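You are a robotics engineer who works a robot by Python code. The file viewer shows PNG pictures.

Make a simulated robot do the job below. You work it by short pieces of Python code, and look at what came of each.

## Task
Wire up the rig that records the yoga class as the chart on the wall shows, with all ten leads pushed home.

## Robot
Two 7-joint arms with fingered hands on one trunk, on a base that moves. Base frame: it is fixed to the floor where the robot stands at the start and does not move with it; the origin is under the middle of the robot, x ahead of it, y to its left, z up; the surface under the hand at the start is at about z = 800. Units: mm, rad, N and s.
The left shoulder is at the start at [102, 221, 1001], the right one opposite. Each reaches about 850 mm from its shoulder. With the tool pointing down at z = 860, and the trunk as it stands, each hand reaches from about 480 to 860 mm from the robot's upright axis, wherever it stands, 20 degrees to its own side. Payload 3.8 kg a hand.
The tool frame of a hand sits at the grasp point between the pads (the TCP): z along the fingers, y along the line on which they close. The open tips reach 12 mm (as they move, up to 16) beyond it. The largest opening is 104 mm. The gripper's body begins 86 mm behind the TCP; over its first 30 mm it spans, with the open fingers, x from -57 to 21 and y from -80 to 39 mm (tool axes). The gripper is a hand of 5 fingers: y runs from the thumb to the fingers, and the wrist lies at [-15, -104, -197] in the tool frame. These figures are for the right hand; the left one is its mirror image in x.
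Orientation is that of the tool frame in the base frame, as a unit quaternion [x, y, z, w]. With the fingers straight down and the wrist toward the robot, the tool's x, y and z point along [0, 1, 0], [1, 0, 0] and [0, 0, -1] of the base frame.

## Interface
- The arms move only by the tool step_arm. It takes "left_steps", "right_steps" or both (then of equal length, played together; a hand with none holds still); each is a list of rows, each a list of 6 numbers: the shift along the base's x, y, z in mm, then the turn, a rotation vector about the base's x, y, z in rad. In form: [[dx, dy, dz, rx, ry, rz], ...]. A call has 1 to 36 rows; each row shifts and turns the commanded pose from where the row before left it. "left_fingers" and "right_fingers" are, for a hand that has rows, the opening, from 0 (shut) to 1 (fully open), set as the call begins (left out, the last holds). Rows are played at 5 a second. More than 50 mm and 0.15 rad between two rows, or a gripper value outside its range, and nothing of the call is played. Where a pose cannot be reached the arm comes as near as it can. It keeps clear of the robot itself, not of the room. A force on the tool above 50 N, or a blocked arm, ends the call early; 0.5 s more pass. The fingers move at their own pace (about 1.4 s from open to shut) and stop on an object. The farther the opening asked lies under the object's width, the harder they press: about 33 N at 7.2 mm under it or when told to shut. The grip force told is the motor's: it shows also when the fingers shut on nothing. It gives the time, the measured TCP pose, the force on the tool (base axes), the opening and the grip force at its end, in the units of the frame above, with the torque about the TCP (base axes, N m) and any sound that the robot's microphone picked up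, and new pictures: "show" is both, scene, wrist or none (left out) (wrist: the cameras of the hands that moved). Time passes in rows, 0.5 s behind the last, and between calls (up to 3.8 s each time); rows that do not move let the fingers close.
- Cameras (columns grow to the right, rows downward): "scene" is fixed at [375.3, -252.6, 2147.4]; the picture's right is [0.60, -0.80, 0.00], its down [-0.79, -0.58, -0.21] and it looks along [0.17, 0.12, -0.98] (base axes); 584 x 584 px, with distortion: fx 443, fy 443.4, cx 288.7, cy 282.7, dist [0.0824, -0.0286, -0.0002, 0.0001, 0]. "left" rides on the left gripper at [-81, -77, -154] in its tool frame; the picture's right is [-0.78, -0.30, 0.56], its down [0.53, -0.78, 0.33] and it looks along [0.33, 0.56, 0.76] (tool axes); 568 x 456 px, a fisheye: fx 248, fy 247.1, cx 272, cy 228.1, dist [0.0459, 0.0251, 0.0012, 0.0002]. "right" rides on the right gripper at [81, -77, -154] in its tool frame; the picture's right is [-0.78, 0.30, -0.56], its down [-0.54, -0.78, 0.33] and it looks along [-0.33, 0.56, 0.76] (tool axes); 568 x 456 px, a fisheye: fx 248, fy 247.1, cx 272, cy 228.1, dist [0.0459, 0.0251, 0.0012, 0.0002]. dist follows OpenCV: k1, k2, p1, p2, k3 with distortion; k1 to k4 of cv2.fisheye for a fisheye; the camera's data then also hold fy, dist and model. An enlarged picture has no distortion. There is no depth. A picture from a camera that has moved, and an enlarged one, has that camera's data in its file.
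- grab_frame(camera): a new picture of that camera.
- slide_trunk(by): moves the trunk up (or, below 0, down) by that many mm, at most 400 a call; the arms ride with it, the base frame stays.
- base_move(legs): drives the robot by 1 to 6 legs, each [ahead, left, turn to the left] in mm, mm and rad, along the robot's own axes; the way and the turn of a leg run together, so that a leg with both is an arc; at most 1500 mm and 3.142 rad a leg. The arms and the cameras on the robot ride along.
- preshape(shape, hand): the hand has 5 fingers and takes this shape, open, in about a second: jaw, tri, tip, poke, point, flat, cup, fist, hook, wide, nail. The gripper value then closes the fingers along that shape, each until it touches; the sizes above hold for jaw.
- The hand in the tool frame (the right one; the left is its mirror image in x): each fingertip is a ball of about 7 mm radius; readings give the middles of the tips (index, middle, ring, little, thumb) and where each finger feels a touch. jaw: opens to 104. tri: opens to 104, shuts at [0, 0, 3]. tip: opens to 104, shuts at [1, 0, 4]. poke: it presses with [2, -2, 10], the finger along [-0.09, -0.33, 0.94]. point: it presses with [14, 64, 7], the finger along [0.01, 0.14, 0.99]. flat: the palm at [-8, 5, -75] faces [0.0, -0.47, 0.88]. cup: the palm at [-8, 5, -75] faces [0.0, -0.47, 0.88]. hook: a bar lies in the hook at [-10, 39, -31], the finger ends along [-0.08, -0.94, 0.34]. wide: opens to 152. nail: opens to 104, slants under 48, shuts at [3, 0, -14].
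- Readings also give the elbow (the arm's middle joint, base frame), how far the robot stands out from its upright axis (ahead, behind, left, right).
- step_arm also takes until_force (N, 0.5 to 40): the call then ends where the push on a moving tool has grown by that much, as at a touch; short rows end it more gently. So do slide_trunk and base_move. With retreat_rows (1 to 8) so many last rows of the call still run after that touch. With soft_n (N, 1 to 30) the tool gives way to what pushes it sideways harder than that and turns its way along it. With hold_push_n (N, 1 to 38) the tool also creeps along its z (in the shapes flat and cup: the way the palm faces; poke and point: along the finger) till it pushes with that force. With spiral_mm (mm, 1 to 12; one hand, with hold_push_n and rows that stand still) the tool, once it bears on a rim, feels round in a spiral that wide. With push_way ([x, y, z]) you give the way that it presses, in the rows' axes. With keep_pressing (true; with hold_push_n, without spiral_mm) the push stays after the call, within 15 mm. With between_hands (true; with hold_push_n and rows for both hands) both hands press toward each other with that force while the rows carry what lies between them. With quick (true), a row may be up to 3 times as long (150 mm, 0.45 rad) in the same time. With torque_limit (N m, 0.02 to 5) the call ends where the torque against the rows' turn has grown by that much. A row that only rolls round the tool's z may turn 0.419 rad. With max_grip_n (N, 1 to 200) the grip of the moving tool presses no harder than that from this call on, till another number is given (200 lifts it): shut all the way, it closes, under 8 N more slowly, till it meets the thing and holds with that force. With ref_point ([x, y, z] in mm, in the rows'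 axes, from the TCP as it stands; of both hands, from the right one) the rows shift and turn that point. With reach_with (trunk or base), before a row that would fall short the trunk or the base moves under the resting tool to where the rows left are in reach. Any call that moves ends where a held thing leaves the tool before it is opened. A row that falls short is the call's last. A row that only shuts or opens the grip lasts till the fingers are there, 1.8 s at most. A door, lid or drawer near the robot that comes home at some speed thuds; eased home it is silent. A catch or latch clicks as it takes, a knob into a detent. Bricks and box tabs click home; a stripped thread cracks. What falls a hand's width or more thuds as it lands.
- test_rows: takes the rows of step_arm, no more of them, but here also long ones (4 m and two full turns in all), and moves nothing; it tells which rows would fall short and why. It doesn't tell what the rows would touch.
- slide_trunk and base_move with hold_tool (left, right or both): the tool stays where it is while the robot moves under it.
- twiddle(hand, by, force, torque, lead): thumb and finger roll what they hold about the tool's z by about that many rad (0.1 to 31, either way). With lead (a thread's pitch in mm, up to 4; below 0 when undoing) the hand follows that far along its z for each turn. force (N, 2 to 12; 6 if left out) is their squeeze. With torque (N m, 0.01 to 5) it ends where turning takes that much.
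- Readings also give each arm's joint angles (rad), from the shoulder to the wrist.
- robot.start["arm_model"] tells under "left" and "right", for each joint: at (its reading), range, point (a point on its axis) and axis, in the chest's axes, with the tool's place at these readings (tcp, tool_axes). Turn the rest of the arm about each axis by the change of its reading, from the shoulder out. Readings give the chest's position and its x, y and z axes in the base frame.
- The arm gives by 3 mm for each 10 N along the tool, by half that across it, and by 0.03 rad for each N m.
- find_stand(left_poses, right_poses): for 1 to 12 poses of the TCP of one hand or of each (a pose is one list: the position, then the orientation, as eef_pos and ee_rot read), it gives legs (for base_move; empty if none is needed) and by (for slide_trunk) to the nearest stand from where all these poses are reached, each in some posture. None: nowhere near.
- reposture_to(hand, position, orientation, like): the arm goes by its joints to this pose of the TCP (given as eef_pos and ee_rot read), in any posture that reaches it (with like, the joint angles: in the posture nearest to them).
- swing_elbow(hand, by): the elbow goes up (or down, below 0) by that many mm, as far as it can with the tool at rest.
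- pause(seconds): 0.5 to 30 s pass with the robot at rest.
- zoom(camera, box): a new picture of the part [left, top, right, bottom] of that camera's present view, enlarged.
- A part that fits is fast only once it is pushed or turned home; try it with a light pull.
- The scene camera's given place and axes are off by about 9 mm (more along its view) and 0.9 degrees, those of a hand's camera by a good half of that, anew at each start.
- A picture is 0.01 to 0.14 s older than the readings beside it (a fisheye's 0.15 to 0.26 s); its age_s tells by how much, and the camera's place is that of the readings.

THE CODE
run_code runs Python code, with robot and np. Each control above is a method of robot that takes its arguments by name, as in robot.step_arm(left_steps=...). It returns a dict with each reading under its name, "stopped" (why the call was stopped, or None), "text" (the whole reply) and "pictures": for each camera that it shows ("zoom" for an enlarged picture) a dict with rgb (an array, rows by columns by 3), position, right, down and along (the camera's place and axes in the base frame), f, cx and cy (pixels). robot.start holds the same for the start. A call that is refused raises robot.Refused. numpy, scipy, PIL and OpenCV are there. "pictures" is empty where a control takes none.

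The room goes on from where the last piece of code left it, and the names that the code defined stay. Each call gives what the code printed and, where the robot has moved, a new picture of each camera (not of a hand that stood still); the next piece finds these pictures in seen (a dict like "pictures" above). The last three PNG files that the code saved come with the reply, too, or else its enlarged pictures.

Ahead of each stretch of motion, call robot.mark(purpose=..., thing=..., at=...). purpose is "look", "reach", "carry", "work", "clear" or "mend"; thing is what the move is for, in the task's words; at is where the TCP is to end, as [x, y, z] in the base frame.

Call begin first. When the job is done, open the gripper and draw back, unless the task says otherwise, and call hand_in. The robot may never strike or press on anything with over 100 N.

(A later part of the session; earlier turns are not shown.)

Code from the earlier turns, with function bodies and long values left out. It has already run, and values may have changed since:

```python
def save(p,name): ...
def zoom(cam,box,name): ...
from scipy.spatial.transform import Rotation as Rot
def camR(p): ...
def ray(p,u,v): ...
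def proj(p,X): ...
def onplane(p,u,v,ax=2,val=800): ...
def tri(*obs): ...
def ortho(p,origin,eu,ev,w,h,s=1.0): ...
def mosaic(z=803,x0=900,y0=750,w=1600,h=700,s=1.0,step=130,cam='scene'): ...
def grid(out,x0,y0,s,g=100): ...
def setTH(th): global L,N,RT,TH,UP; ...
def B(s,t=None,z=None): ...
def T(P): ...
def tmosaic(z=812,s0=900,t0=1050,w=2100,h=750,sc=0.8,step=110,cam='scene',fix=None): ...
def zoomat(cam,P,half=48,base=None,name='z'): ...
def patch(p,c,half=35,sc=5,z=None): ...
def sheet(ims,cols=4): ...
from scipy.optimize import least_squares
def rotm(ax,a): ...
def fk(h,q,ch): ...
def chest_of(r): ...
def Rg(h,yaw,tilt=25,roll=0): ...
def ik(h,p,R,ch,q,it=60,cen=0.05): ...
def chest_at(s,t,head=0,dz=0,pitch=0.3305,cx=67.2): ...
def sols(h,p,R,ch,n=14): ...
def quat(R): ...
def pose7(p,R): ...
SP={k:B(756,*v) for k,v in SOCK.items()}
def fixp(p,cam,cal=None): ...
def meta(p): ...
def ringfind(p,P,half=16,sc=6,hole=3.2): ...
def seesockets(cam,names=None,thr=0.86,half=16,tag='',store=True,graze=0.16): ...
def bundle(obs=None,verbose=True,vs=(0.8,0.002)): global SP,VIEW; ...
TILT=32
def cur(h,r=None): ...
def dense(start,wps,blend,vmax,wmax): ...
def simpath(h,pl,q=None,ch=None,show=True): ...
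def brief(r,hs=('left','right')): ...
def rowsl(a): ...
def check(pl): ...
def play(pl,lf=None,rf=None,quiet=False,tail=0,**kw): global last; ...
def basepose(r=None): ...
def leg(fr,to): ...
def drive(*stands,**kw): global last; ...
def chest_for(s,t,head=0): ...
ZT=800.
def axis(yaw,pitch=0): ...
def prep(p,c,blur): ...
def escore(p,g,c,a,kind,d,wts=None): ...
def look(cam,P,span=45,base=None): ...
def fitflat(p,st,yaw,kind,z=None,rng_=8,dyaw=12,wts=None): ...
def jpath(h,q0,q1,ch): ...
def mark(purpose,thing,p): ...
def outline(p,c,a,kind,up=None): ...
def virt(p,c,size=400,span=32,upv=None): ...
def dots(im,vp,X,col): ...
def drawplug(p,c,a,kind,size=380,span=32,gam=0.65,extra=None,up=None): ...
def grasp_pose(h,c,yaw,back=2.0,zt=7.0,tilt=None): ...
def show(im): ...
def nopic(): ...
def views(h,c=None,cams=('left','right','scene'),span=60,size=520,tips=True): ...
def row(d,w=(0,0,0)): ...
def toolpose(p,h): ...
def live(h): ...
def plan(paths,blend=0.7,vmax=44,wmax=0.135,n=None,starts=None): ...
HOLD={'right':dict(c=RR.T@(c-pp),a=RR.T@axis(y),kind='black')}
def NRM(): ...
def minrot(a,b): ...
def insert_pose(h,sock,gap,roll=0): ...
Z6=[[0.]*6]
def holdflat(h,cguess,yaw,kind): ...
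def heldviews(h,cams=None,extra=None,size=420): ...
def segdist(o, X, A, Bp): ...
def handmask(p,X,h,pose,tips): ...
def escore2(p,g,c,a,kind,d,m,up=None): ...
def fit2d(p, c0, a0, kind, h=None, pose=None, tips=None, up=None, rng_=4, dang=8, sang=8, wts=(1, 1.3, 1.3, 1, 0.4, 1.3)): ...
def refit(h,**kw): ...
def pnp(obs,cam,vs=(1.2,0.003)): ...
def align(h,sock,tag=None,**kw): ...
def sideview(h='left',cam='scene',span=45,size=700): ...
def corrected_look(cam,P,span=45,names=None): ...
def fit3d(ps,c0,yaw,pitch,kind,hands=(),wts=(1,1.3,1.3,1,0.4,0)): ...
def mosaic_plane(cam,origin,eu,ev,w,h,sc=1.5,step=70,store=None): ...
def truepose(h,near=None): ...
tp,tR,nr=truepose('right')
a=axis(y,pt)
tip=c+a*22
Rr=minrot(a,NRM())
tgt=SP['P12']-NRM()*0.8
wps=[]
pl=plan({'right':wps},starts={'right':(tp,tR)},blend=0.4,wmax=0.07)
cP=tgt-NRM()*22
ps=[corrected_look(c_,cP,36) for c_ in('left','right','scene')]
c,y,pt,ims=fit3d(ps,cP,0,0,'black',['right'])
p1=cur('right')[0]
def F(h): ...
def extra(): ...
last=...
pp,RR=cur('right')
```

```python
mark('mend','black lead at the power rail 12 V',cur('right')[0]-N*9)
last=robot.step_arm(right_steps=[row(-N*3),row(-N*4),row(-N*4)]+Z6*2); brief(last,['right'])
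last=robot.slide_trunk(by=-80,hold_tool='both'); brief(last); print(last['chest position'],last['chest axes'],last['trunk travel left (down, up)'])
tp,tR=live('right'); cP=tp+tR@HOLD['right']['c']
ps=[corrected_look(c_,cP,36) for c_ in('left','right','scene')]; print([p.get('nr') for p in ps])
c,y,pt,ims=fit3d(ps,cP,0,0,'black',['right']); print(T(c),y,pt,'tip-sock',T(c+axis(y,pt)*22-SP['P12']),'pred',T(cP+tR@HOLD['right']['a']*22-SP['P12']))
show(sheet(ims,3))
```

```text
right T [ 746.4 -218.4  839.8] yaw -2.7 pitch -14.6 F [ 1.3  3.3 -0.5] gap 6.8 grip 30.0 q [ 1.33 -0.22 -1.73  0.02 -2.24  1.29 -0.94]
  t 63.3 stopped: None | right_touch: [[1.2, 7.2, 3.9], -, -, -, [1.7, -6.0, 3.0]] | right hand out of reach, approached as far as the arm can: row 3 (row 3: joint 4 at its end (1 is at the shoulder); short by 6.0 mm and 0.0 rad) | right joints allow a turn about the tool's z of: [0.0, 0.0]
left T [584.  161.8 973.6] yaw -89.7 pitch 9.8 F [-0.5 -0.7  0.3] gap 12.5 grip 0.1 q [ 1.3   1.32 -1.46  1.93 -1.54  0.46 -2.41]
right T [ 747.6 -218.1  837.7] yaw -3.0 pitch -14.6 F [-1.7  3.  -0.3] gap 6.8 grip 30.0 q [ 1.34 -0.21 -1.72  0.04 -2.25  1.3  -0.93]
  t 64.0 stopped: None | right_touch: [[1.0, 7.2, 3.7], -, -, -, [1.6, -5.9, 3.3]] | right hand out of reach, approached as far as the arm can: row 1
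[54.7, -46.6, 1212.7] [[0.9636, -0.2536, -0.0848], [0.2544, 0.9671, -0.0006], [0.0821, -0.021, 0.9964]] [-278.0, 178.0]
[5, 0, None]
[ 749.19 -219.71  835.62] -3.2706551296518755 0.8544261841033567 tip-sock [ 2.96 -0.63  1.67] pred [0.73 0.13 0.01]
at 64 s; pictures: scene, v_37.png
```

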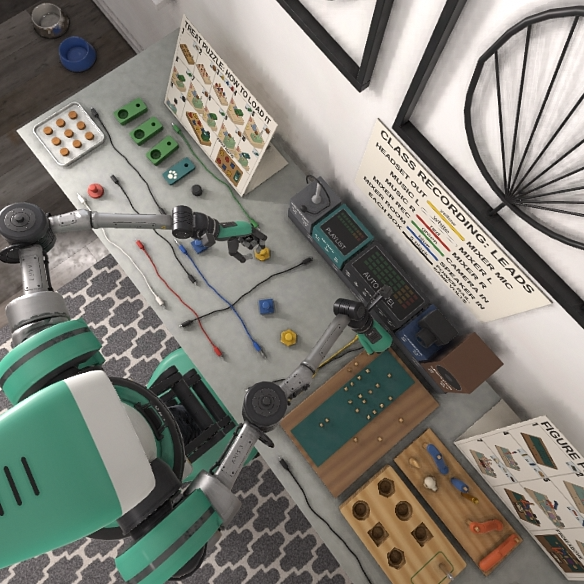

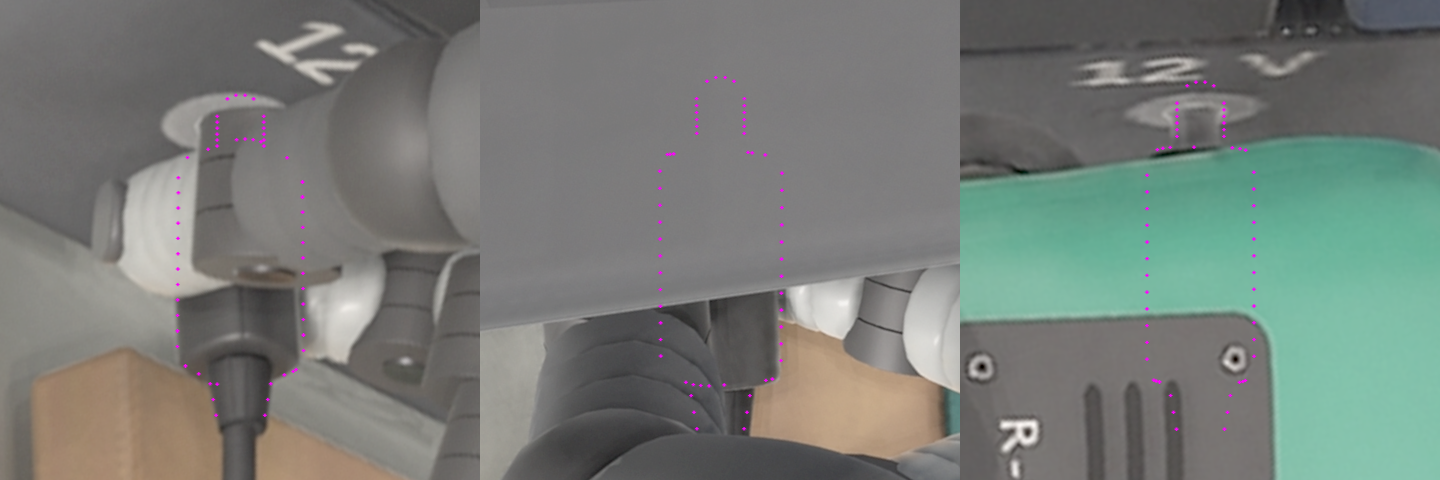

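```python
q=np.array(last['right_joint angles']); ch=chest_of(last)
for q4 in(0.035,0.1,0.2,0.3,0.4,0.5,0.6,0.8):
    qq=q.copy(); qq[3]=q4; P=fk('right',qq,ch)[2]; print(q4,round(np.linalg.norm(P[5]-P[1]),1),end=' | ')
print()
for rows in([row(-N*5)],[row(-N*15)],[row(-N*30)],[row(-N*10)]*4,[row(N*3)],[row(N*8)],[row(UP*10)]): print(np.round(T(np.sum(rows,0)[:3])),robot.test_rows(right_steps=rows)['text'][:250].replace('\n',' | '))
pp,RR=cur('right'); print([T(x).round(1) for x in np.array(robot.test_rows(right_steps=Z6)['right fingertips at the last pose, as now bent (base frame)'])[[0,4]]],[T(pp+RR@np.array(x)).round(1) for x in np.array(last['right_fingertips'])[[0,4]]])
nopic()
```

```text
0.035 620.9 | 0.1 622.2 | 0.2 622.8 | 0.3 621.9 | 0.4 619.4 | 0.5 615.4 | 0.6 609.9 | 0.8 594.3 | 
[-5. -0.  0.] right hand would fall short: row 1 (row 1: joint 4 at its end (1 is at the shoulder); short by 4.0 mm and 0.0 rad; another posture of the arm reaches the last pose; with reach_with the robot looks for a place from which the rows are in reach) | right f
[-15.   0.   0.] right hand would fall short: row 1 (row 1: joint 4 at its end (1 is at the shoulder); short by 14.0 mm and 0.0 rad; another posture of the arm reaches the last pose; with reach_with the robot looks for a place from which the rows are in reach) | right 
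[-30.   0.   0.] right hand would fall short: row 1 (row 1: joint 4 at its end (1 is at the shoulder); short by 29.0 mm and 0.0 rad; another posture of the arm reaches the last pose; with reach_with the robot looks for a place from which the rows are in reach) | right 
[-40.  -0.   0.] right hand would fall short: row 1, 2, 3, 4 (row 1: joint 4 at its end (1 is at the shoulder); short by 10.0 mm and 0.0 rad; another posture of the arm reaches the last pose; with reach_with the robot looks for a place from which the rows are in reac
[ 3. -0.  0.] every row is in reach | right fingertips at the last pose, as now bent (base frame): [[668.0, -415.0, 836.0], [646.0, -395.0, 892.0], [629.0, -386.0, 894.0], [617.0, -381.0, 895.0], [675.0, -395.0, 836.0]]
[8. 0. 0.] right hand would fall short: row 1 (row 1: the arm is stretched; short by 5.0 mm and 0.0 rad; the last pose is in reach with the trunk moved by -100.0 mm; with reach_with the robot looks for a place from which the rows are in reach) | right fingertips 
[ 0.  0. 10.] every row is in reach | right fingertips at the last pose, as now bent (base frame): [[665.0, -414.0, 846.0], [643.0, -394.0, 902.0], [626.0, -385.0, 904.0], [614.0, -380.0, 905.0], [672.0, -395.0, 846.0]]
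[array([ 749. , -229.5,  836. ]), array([ 750.9, -209.3,  836. ])] [array([ 749. , -227.9,  833.9]), array([ 750.9, -206.8,  834.9])]
at 64 s; pictures: scene
```

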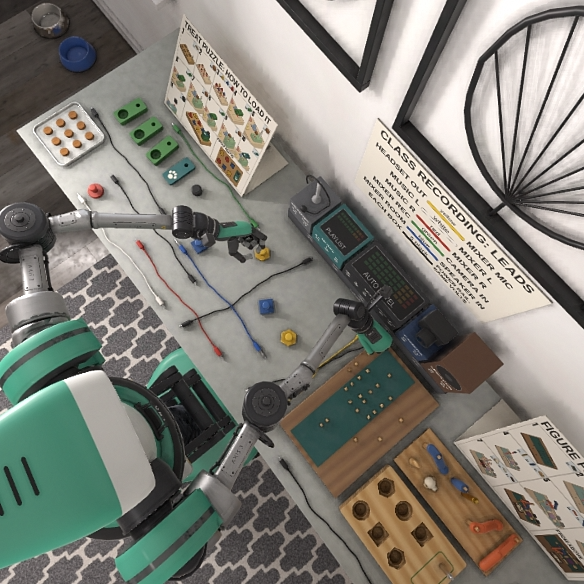

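```python
p0,R0,_,_=fk('right',q,ch)
for back in(10,16,24):
    tgtp=p0-N*back
    def res(x):
        p,R,_,_=fk('right',x,ch); return np.r_[(p-tgtp)*10,Rot.from_matrix(R@R0.T).as_rotvec()*3000,(x-q)*3]
    x0=q.copy(); x0[3]=0.6; q1=least_squares(res,x0).x
    ps_=np.array([T(fk('right',q+(q1-q)*f,ch)[0]-p0) for f in np.linspace(0,1,11)]); print(back,q1); print(ps_.round(1).T)
nopic()
```

```text
10 [ 1.38  0.06 -1.73  0.57 -2.27  1.46 -0.73]
[[  0.    0.9   1.3   1.3   0.9   0.1  -1.1  -2.7  -4.8  -7.2 -10. ]
 [  0.    0.6   1.1   1.5   1.7   1.7   1.6   1.4   1.1   0.6   0. ]
 [  0.   -0.5  -0.9  -1.1  -1.3  -1.4  -1.3  -1.2  -0.9  -0.5  -0. ]]
16 [ 1.39  0.1  -1.74  0.65 -2.27  1.48 -0.69]
[[  0.    0.9   1.2   0.9   0.1  -1.2  -3.1  -5.5  -8.5 -12.  -16. ]
 [  0.    0.9   1.5   1.9   2.2   2.3   2.1   1.9   1.4   0.8   0. ]
 [  0.   -0.7  -1.2  -1.6  -1.8  -1.9  -1.8  -1.6  -1.3  -0.7  -0. ]]
24 [ 1.39  0.15 -1.74  0.75 -2.28  1.51 -0.65]
[[  0.    0.9   1.    0.3  -1.   -3.1  -5.9  -9.4 -13.6 -18.5 -24. ]
 [  0.    1.1   2.    2.5   2.9   2.9   2.8   2.4   1.8   1.    0. ]
 [  0.   -0.9  -1.6  -2.2  -2.5  -2.6  -2.6  -2.3  -1.7  -1.   -0. ]]
at 64 s; pictures: none, as the robot has not moved
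```

```python
pp,RR=live('right')
last=robot.reposture_to(hand='right',position=[float(x) for x in pp-N*11],orientation=[float(x) for x in quat(RR)],like=[1.38,0.06,-1.73,0.58,-2.27,1.46,-0.73]); brief(last,['right'])
if last['right_joint angles'][3]>0.4:
    last=robot.slide_trunk(by=-80,hold_tool='both'); brief(last); print(last['chest position'],last['chest axes'],last['trunk travel left (down, up)'])
tp,tR=live('right'); cP=tp+tR@HOLD['right']['c']
ps=[corrected_look(c_,cP,36) for c_ in('left','right','scene')]; print([p.get('nr') for p in ps])
c,y,pt,ims=fit3d(ps,cP,0,0,'black',['right']); print(T(c),y,pt,'tip-sock',T(c+axis(y,pt)*22-SP['P12']),'pred',T(cP+tR@HOLD['right']['a']*22-SP['P12']))
show(sheet(ims,3))
```

```text
right T [ 736.1 -219.9  837.6] yaw -3.4 pitch -14.4 F [-0.1 -0.5 -0.4] gap 6.8 grip 30.0 q [ 1.37  0.07 -1.7   0.58 -2.31  1.47 -0.72]
  t 65.6 stopped: None | right_touch: [[1.1, 6.4, 4.1], -, -, -, [5.8, -6.3, 1.8]]
left T [582.2 162.  976.7] yaw -89.7 pitch 9.8 F [-0.3 -0.1  0.5] gap 12.6 grip 0.1 q [ 1.49  1.44 -1.32  2.08 -1.49  0.65 -2.31]
right T [ 734.6 -220.2  841.4] yaw -3.4 pitch -14.4 F [-0.1  0.2 -0.5] gap 0.0 grip 13.6 q [ 1.63  0.31 -1.69  1.07 -2.23  1.71 -0.62]
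  t 67.8 stopped: the held thing left the tool; the commanded pose is now the measured one | stopped: the held thing left the tool; the commanded pose is now the measured one
[79.4, -52.9, 1129.0] [[0.9522, -0.2505, -0.1749], [0.2544, 0.9671, 0.0], [0.1691, -0.0445, 0.9846]] [-197.0, 259.0]
[5, 0, None]
[ 747.67 -227.59  836.99] 6.9801893748517 -23.88285842606237 tip-sock [-0.56 -4.81 -6.19] pred [-10.76  -0.58   3.47]
at 68 s; pictures: scene, right, left, v_42.png
```

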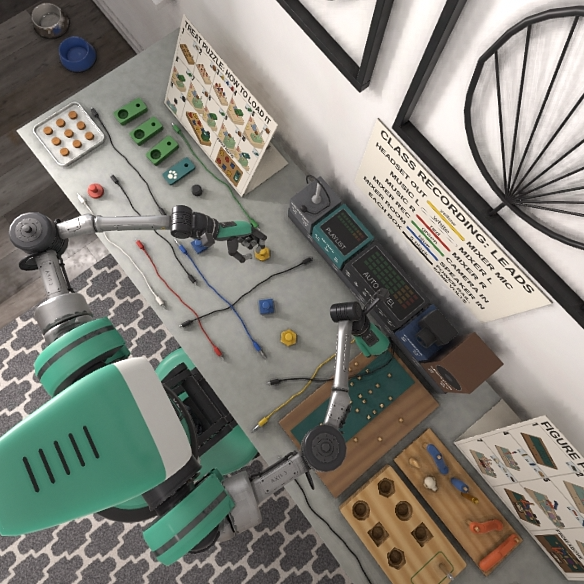

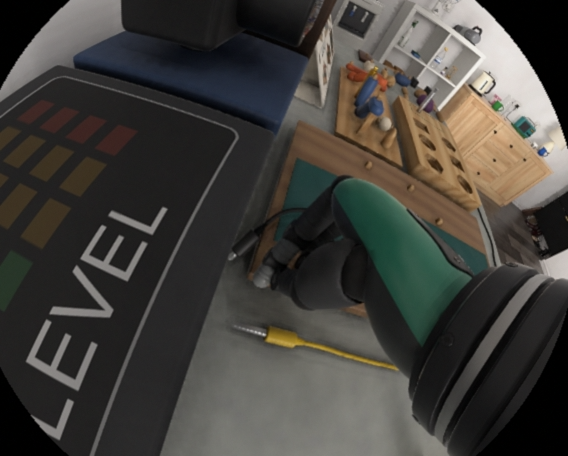

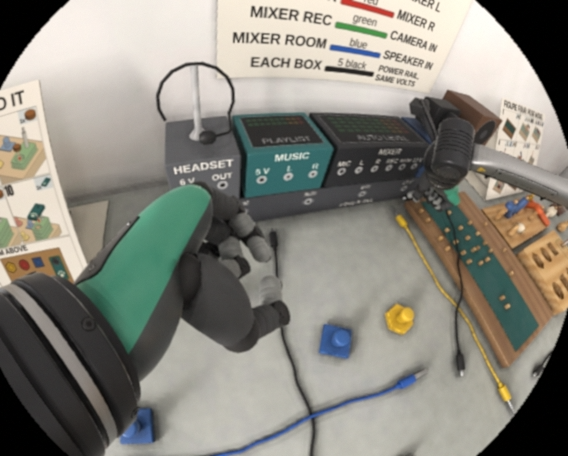

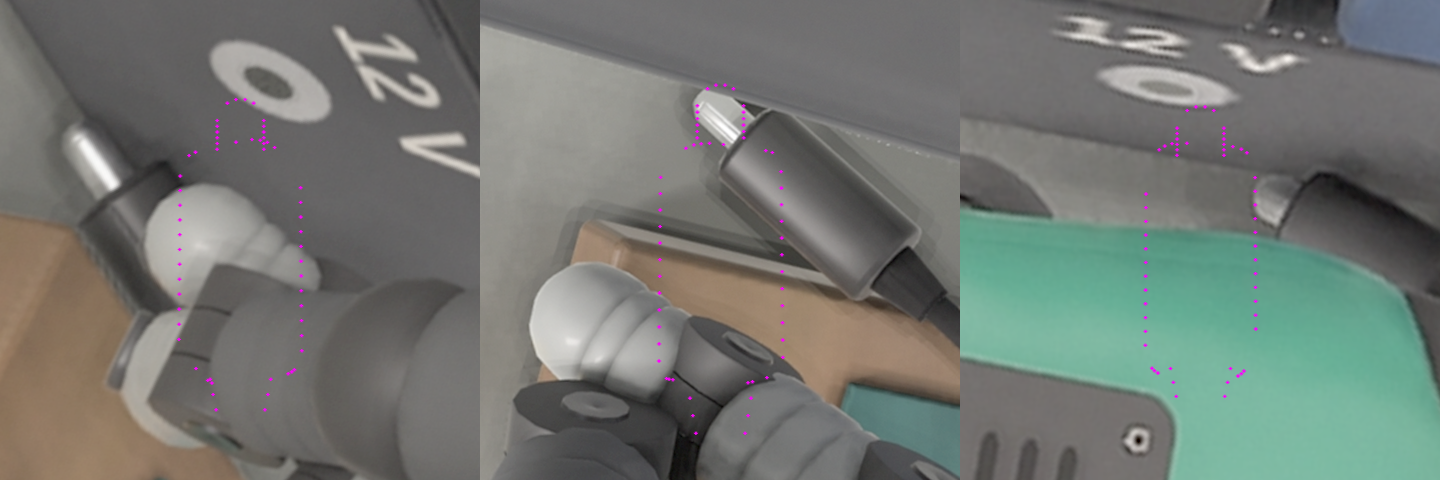

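```python
M3=tmosaic(z=ZT+8,s0=800,t0=200,w=750,h=570,sc=2.0,fix=lambda p:fixp(p,'scene'),step=90); show(M3)
print(last['right_fingertips'])
```

```text
[[5.2, -6.6, 0.1], [-9.0, -3.5, -47.8], [-25.4, -6.3, -54.2], [-36.2, -7.5, -62.1], [-6.7, 4.7, -1.5]]
at 68 s; pictures: v_43.png
```

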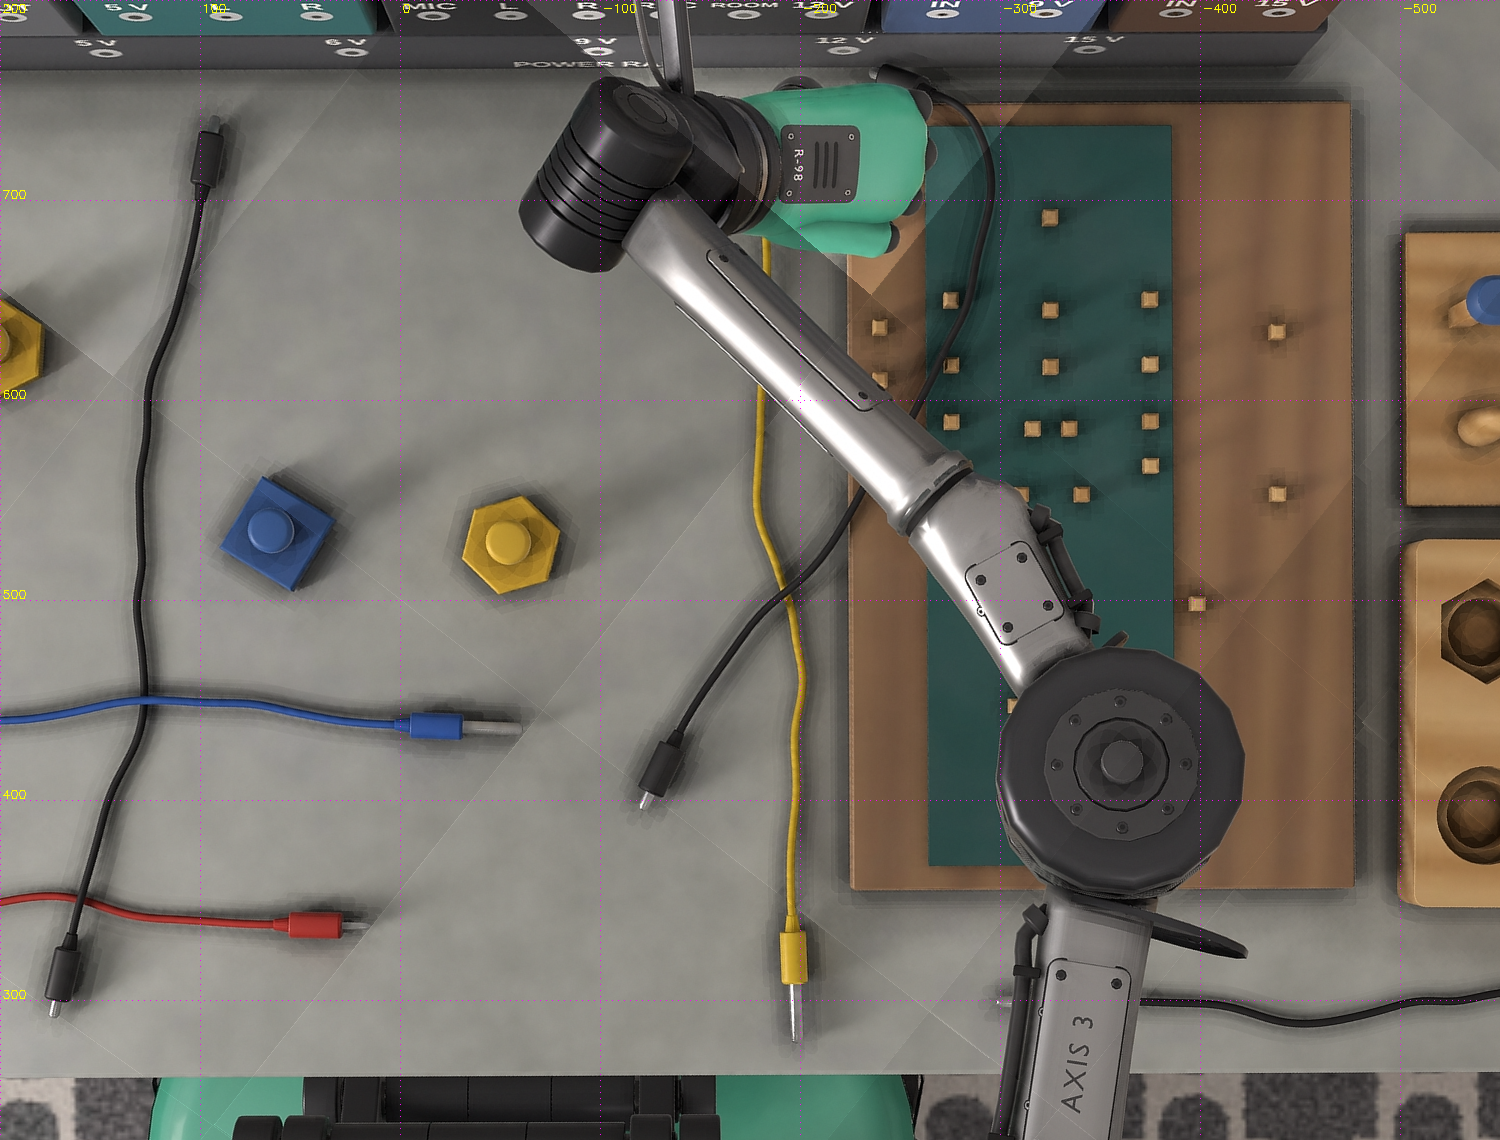

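```python
TIPN=dict(right=np.array([3.0,-0.3,-14.3]),left=np.array([-3.0,-0.3,-14.3]))
def gpose(h,c,yaw,back=1.0,zt=10.6,tilt=None,tipc=None):
    R=Rg(h,yaw,tilt or TILT); p=np.array(c,float)-back*axis(yaw); p[2]=ZT+zt
    return p-R@(tipc or TIPN)[h],R
USED=set()
p=look('scene',B(722,97,806)); cB,yB,sc,im=fitflat(p,(722,97),-8,'black',rng_=8,dyaw=12); print(T(cB),yB,sc)
p=corrected_look('left',cB); c2,y2,sc,im2=fitflat(p,(722,97),-8,'black',rng_=8,dyaw=12); print(T(c2),y2,sc)
cB=(cB+c2)/2; yB=(yB+y2)/2
pg,Rgb=gpose('left',cB,yB,tilt=30)
p0,R0=live('right')
pl=plan({'right':[(p0+B(-45,0,45),R0,25),(B(620,-270,950),Rg('right',45,32)),(B(590,-250,930),Rg('right',90,42))],
         'left':[(B(650,125,930),Rg('left',-45,34)),(pg+B(-8,0,60),Rgb),(pg+UP*18,Rgb,18)]})
for h in pl: simpath(h,pl[h])
c=check(pl); print(c['text'][:50],len(pl['left']['rows']),T(pg))
if 'every row is in reach' in c['text']:
    mark('reach','black lead for the power rail 5 V',pg)
    play(pl,lf=0.24,rf=0.24,tail=2); print(last['left_fingertips'])
    views('left',c=cB+UP*10,span=50)
```

```text
[720.76  96.6  806.2 ] -10.756053040552198 30.3681697845459
[719.84  97.24 806.2 ] -11.885989178410885 26.226003646850586
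right sim err 0.0 margin,row,joint (0.3, 4, 6) q [ 1.29  1.45 -1.25  2.   -1.4   0.56 -2.5 ] elbow [ 192. -538. 1098.]
left sim err 0.0 margin,row,joint (0.28, 10, 5) q [ 1.72  0.34 -1.95  1.38 -2.3   1.48 -0.36] elbow [ 413.  263. 1097.]
every row is in reach
left fingertips at the last  18 [723.84  96.52 796.72]
right T [ 590.5 -251.1  930.5] yaw 89.9 pitch 9.8 F [ 0.2 -0.1 -0.2] gap 25.8 grip 0.1 q [ 1.7   1.45 -1.68  2.   -1.37  0.52 -2.51]
left T [724.2  97.1 814. ] yaw -11.6 pitch -2.0 F [-0.6 -0.1  0.1] gap 25.5 grip 0.1 q [ 1.51  0.39 -1.66  1.38 -2.54  1.59 -0.49]
  t 72.5 stopped: None | left_mean force: [-0.17, 0.09, 0.08] | right_mean force: [0.03, 0.03, -0.07] | left joints allow a turn about the tool's z of: [1.047, -4.538] | right joints allow a turn about the tool's z of: [5.934, 0.0]
[[-2.1, 19.8, -14.3], [9.0, -4.1, -48.1], [25.9, -7.2, -53.9], [36.2, -8.0, -61.9], [-1.7, -20.5, -15.7]]
at 73 s; pictures: scene, right, left, v_45.png
```

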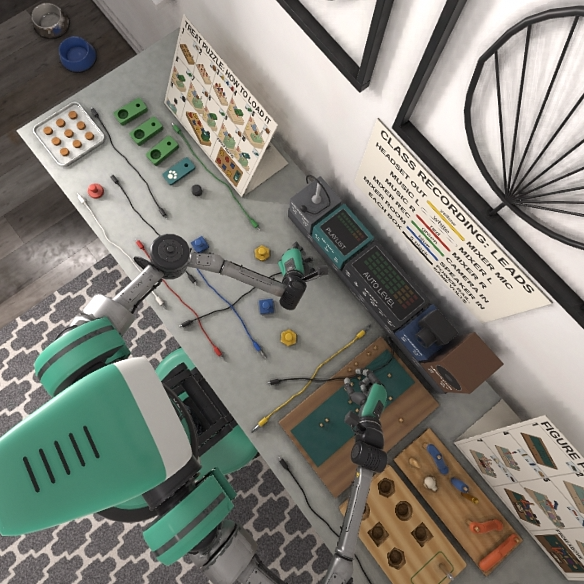

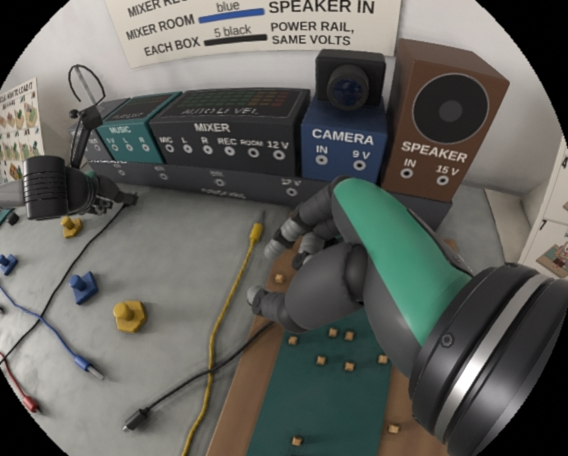

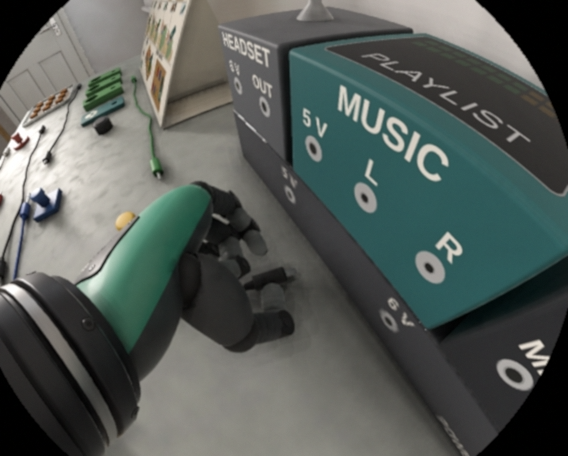

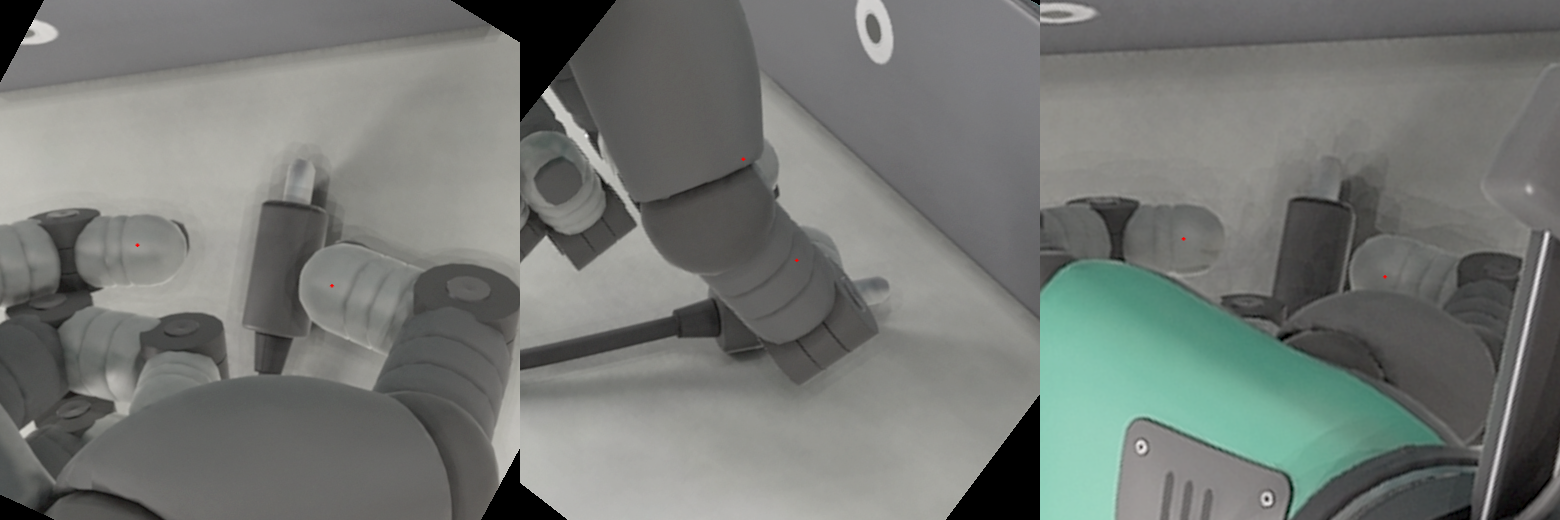

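```python
p=look('left',cB); c2,y2,sc,im2=fitflat(p,T(cB)[:2],yB,'black',rng_=4,dyaw=4); print(T(c2),y2,sc)
pg,Rgb=gpose('left',c2,y2,tilt=30,back=0.5)
pl=plan({'left':[(pg+UP*2.5,Rgb,6)]},blend=0.4); play(pl)
last=robot.step_arm(left_steps=Z6*4,hold_push_n=3,push_way=[0,0,-1]); brief(last,['left']); print(last['left_fingertips'],T(live('left')[0]),T(pg))
last=robot.step_arm(left_steps=Z6*2,left_fingers=0,max_grip_n=18,hold_push_n=3,push_way=[0,0,-1]); brief(last,['left']); print(last['left_fingertips'],T(live('left')[0]))
views('left',c=c2,span=32)
```

```text
[719.76  95.63 806.2 ] -10.38118644115596 31.72887420654297
left T [723.6  96.6 798.3] yaw -10.5 pitch -2.0 F [-0.4 -0.2  0.3] gap 25.5 grip 0.0 q [ 1.48  0.37 -1.67  1.35 -2.55  1.58 -0.46]
  t 73.7 stopped: None | left joints allow a turn about the tool's z of: [1.047, -4.538]
left T [724.5  96.4 795. ] yaw -10.4 pitch -2.1 F [-1.  -0.1  2.1] gap 25.8 grip 0.0 q [ 1.48  0.36 -1.67  1.33 -2.55  1.57 -0.46]
  t 74.7 stopped: None | left_mean force: [0.12, -0.12, 0.13] | left_touch: [[3.4, 22.9, -7.8], -, -, -, -] | right_mean force: [0.08, 0.01, 0.06] | left joints allow a turn about the tool's z of: [1.047, -4.538]
[[-2.1, 19.8, -14.3], [9.0, -4.1, -48.1], [25.9, -7.2, -53.9], [36.2, -8.0, -61.9], [-1.7, -20.5, -15.7]] [724.01  96.89 794.91] [723.8   95.2  796.72]
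left T [724.   96.6 792.4] yaw -10.4 pitch -2.1 F [0.1 0.3 2.2] gap 8.5 grip 15.5 q [ 1.48  0.36 -1.68  1.33 -2.55  1.57 -0.46]
  t 76.0 stopped: None | left_mean force: [-0.04, 0.35, 3.02] | left_touch: [[-5.4, 5.0, -11.3], -, -, -, [-5.1, -8.9, -10.6]] | right_mean force: [0.22, -0.07, -0.05] | left joints allow a turn about the tool's z of: [1.047, -4.538]
[[-5.1, 9.6, -14.1], [8.9, -4.2, -50.2], [25.6, -6.9, -58.4], [35.7, -8.2, -64.1], [-2.3, -12.7, -15.8]] [723.    96.1  793.99]
at 76 s; pictures: scene, left, v_46.png
```

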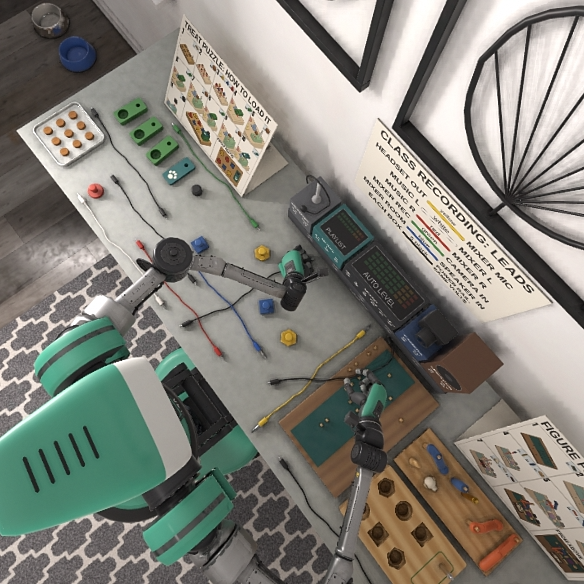

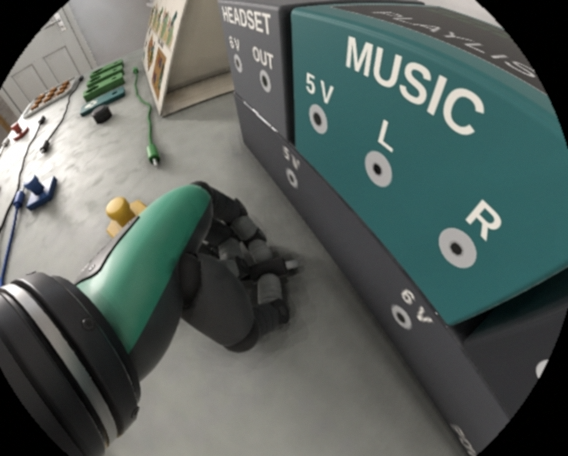

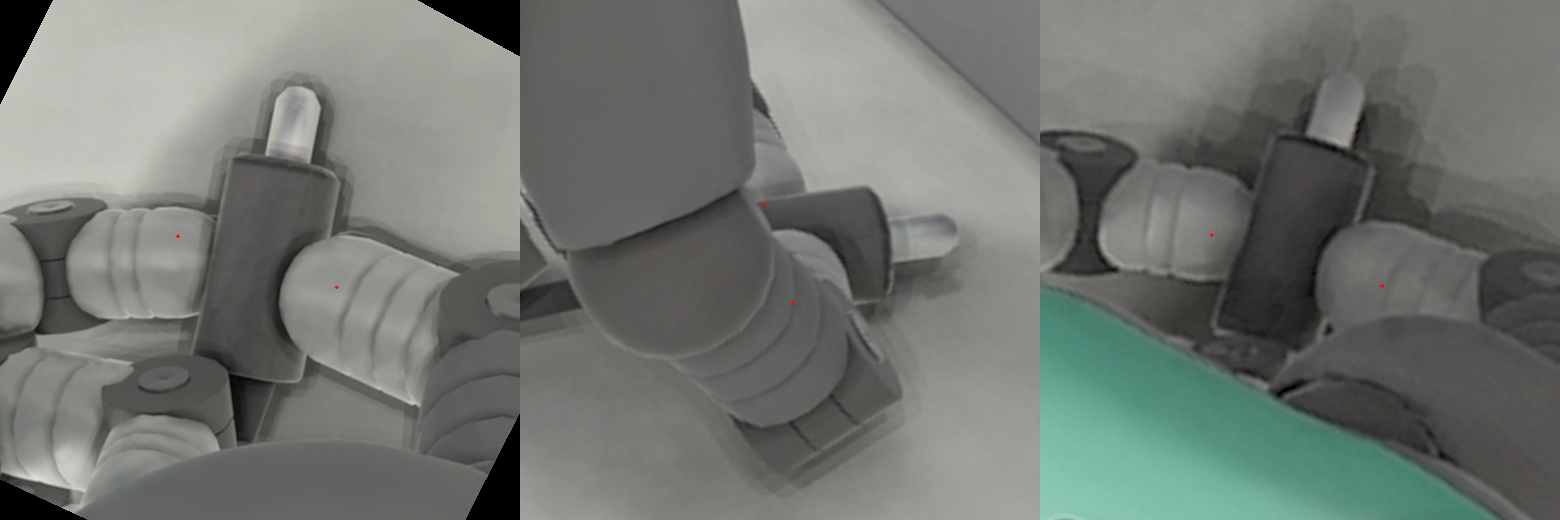

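```python
def handmask(p,X,h,pose,tips):
    pp,RR=pose; sx=np.array([1 if h=='right' else -1,1,1]); W=lambda v:pp+RR@np.array(v,float)
    ti,tt=np.array(tips[0]),np.array(tips[4])
    if last[h+'_shape']=='nail':
        caps=[(tt,tt+[0,-22,-3],9.3),(tt+[0,-22,-3],tt+[0,-26,-35],10.5),(tt+[0,-26,-35],sx*[0,-45,-90],20),(ti,ti+[0,17,-2],8.0),(ti+[0,17,-2],ti+[0,30,-20],10),(sx*[-12,-30,-95],sx*[-5,35,-65],27),(sx*[-9,0,-33],sx*[-9,28,-33],10.5),(sx*[-9,0,-33],sx*[-9,-4,-50],9.5)]
    else:
        caps=[(tt,tt+[0,-14,-8],10.3),(tt+[0,-14,-8],tt+sx*[3,-22,-35],11.5),(tt+sx*[3,-22,-35],sx*[0,-50,-90],19),(ti,ti+[0,13,-9],8.3),(ti+[0,13,-9],ti+[0,28,-28],10),(sx*[-12,-30,-95],sx*[-5,35,-65],27)]
    ok=np.ones(len(X),bool)
    for A,Bp,r in caps: ok&=segdist(p['position'],X,W(A),W(Bp))>r
    return ok
ps=[corrected_look(c_,c2,36) for c_ in('left','right','scene')]; print([p.get('nr') for p in ps])
c,y,pt,ims0=fit3d(ps,c2+UP*2,y2,10,'black',['left']); print(T(c),y,pt)
tp,tR,nr=truepose('left'); print('in hand',tR.T@(c-tp),tR.T@axis(y,pt)); cl,al=tR.T@(c-tp),tR.T@axis(y,pt)
mark('carry','black lead to the power rail 5 V',SP['P5']-N*30)
last=robot.step_arm(left_steps=[row(B(0,0,3)),row(B(0,0,6)),row(B(0,3,8)),row(B(0,6,8)),row(B(0,6,5))]+Z6*2); brief(last,['left']); print(last['left_fingertips'])
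tp,tR,nr=truepose('left'); c0=tp+tR@cl
ps=[corrected_look(c_,c0,36) for c_ in('left','right','scene')]; print([p.get('nr') for p in ps])
c,y,pt,ims=fit3d(ps,c0,y,pt,'black',['left']); print(T(c),y,pt,'in hand',tR.T@(c-tp),tR.T@axis(y,pt))
show(sheet(ims0+ims,3))
```

```text
[7, 6, None]
[721.    97.29 809.48] -5.535724155324127 5.339205961939909
in hand [ -5.45  -1.54 -17.79] [-0.91  0.08  0.42]
left T [722.9 111.4 822.9] yaw -10.4 pitch -2.0 F [0.4 0.3 0. ] gap 6.4 grip 8.4 q [ 1.52  0.43 -1.66  1.42 -2.52  1.6  -0.49]
  t 77.8 stopped: None | left_mean force: [-0.24, -0.06, -0.2] | left_touch: [[-3.9, 5.2, -12.9], -, -, -, [-2.2, -8.0, -14.6]] | right_mean force: [0.21, 0.03, 0.08] | left joints allow a turn about the tool's z of: [1.047, -4.538]
[[-2.9, 10.5, -13.3], [9.2, -2.1, -58.6], [25.1, -4.8, -65.2], [37.3, -6.0, -70.0], [-2.0, -14.0, -14.8]]
[6, 8, None]
[721.13 112.2  830.43] -16.98527919194028 13.07412544917514 in hand [ -1.92  -0.97 -10.09] [-0.95 -0.11  0.29]
at 78 s; pictures: scene, left, v_53.png
```

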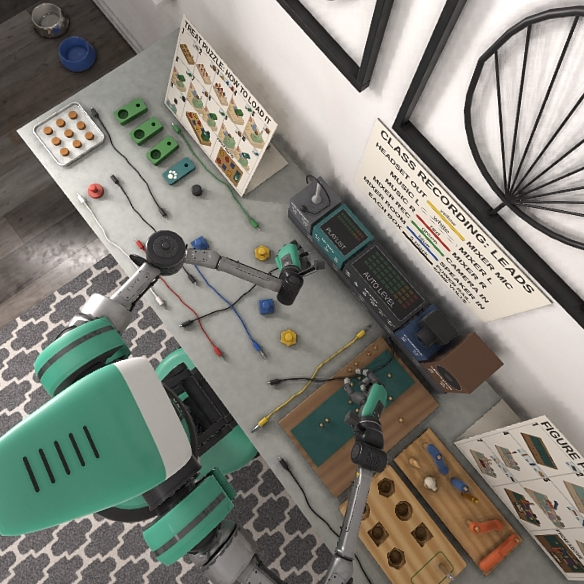

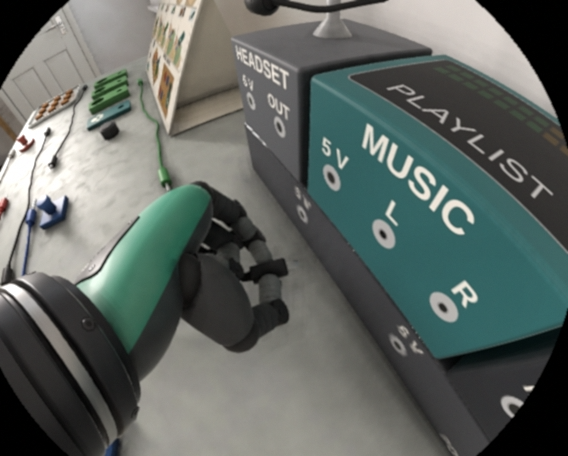

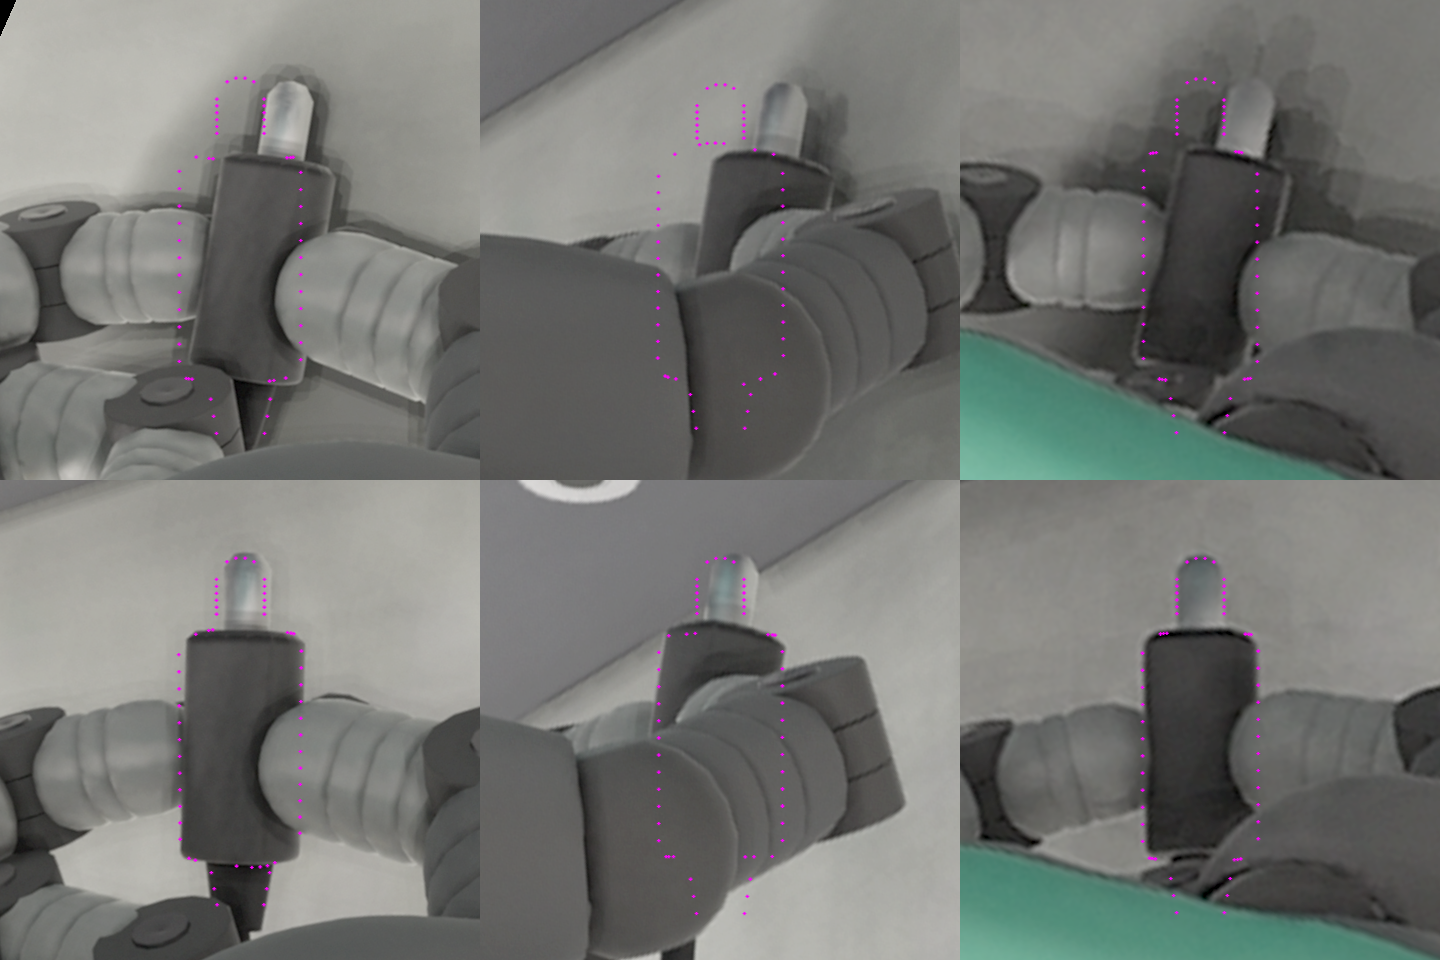

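```python
def fitmulti(ps,c0,a0,kind,h=None,iters=2,rng_=6,dang=14,sw=None,up=None):
    pose=live(h) if h else None; tips=last[h+'_fingertips'] if h else None; c,a=c0.copy(),a0.copy()
    for it in range(iters):
        fs_=[fit2d(p,c,a,kind,h,pose,tips,up,rng_=rng_ if it==0 else 2,dang=dang if it==0 else 4,sang=14) for p in ps]
        e1=np.cross(a,UP); e1/=np.linalg.norm(e1); e2=np.cross(e1,a); W=np.array([[f['w']@e1,f['w']@e2] for f in fs_]); wt=np.array(sw or [1]*len(ps),float)
        dt=np.array([f['x'][1]+np.radians(f['x'][2])*15 for f in fs_]); da=np.radians([f['x'][2] for f in fs_])
        sol=lambda d,lam: np.linalg.lstsq(np.r_[W*wt[:,None],lam*np.eye(2)],np.r_[d*wt,0,0],rcond=None)[0]
        k=sol(dt,0.03); m=sol(da,0.08)
        ft=c+15*a+k[0]*e1+k[1]*e2; an=a+m[0]*e1+m[1]*e2; an/=np.linalg.norm(an)
        # place along the axis
        num=den=0
        for f,p,w_ in zip(fs_,ps,wt):
            v=f['c']+13*f['a']-p['position']; v/=np.linalg.norm(v); M=np.eye(3)-np.outer(v,v); r=M@(f['c']+13*f['a']-(ft-2*an)); g=M@an; num+=w_**2*(g@r); den+=w_**2*(g@g)
        c,a=ft-15*an+an*num/den,an
    resid=(dt-W@k).round(2),np.degrees(da-W@m).round(1)
    return c,a,resid,[f['im'] for f in fs_]
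def yp(a): t=T(a); return round(float(np.degrees(np.arctan2(t[1],t[0]))),1),round(float(np.degrees(np.arcsin(t[2]))),1)
c,a,resid,ims=fitmulti(ps,c,axis(y,pt),'black','left',iters=3); print(T(c),yp(a),resid,'in hand',tR.T@(c-tp),tR.T@a)
show(sheet(ims,3))
```

```text
[722.6  113.67 824.43] (-27.3, 36.1) (array([-0.43,  0.13,  0.34]), array([-3.7,  1.1,  2.9])) in hand [ 0.06  0.75 -4.31] [-0.96 -0.24 -0.12]
at 78 s; pictures: v_54.png
```

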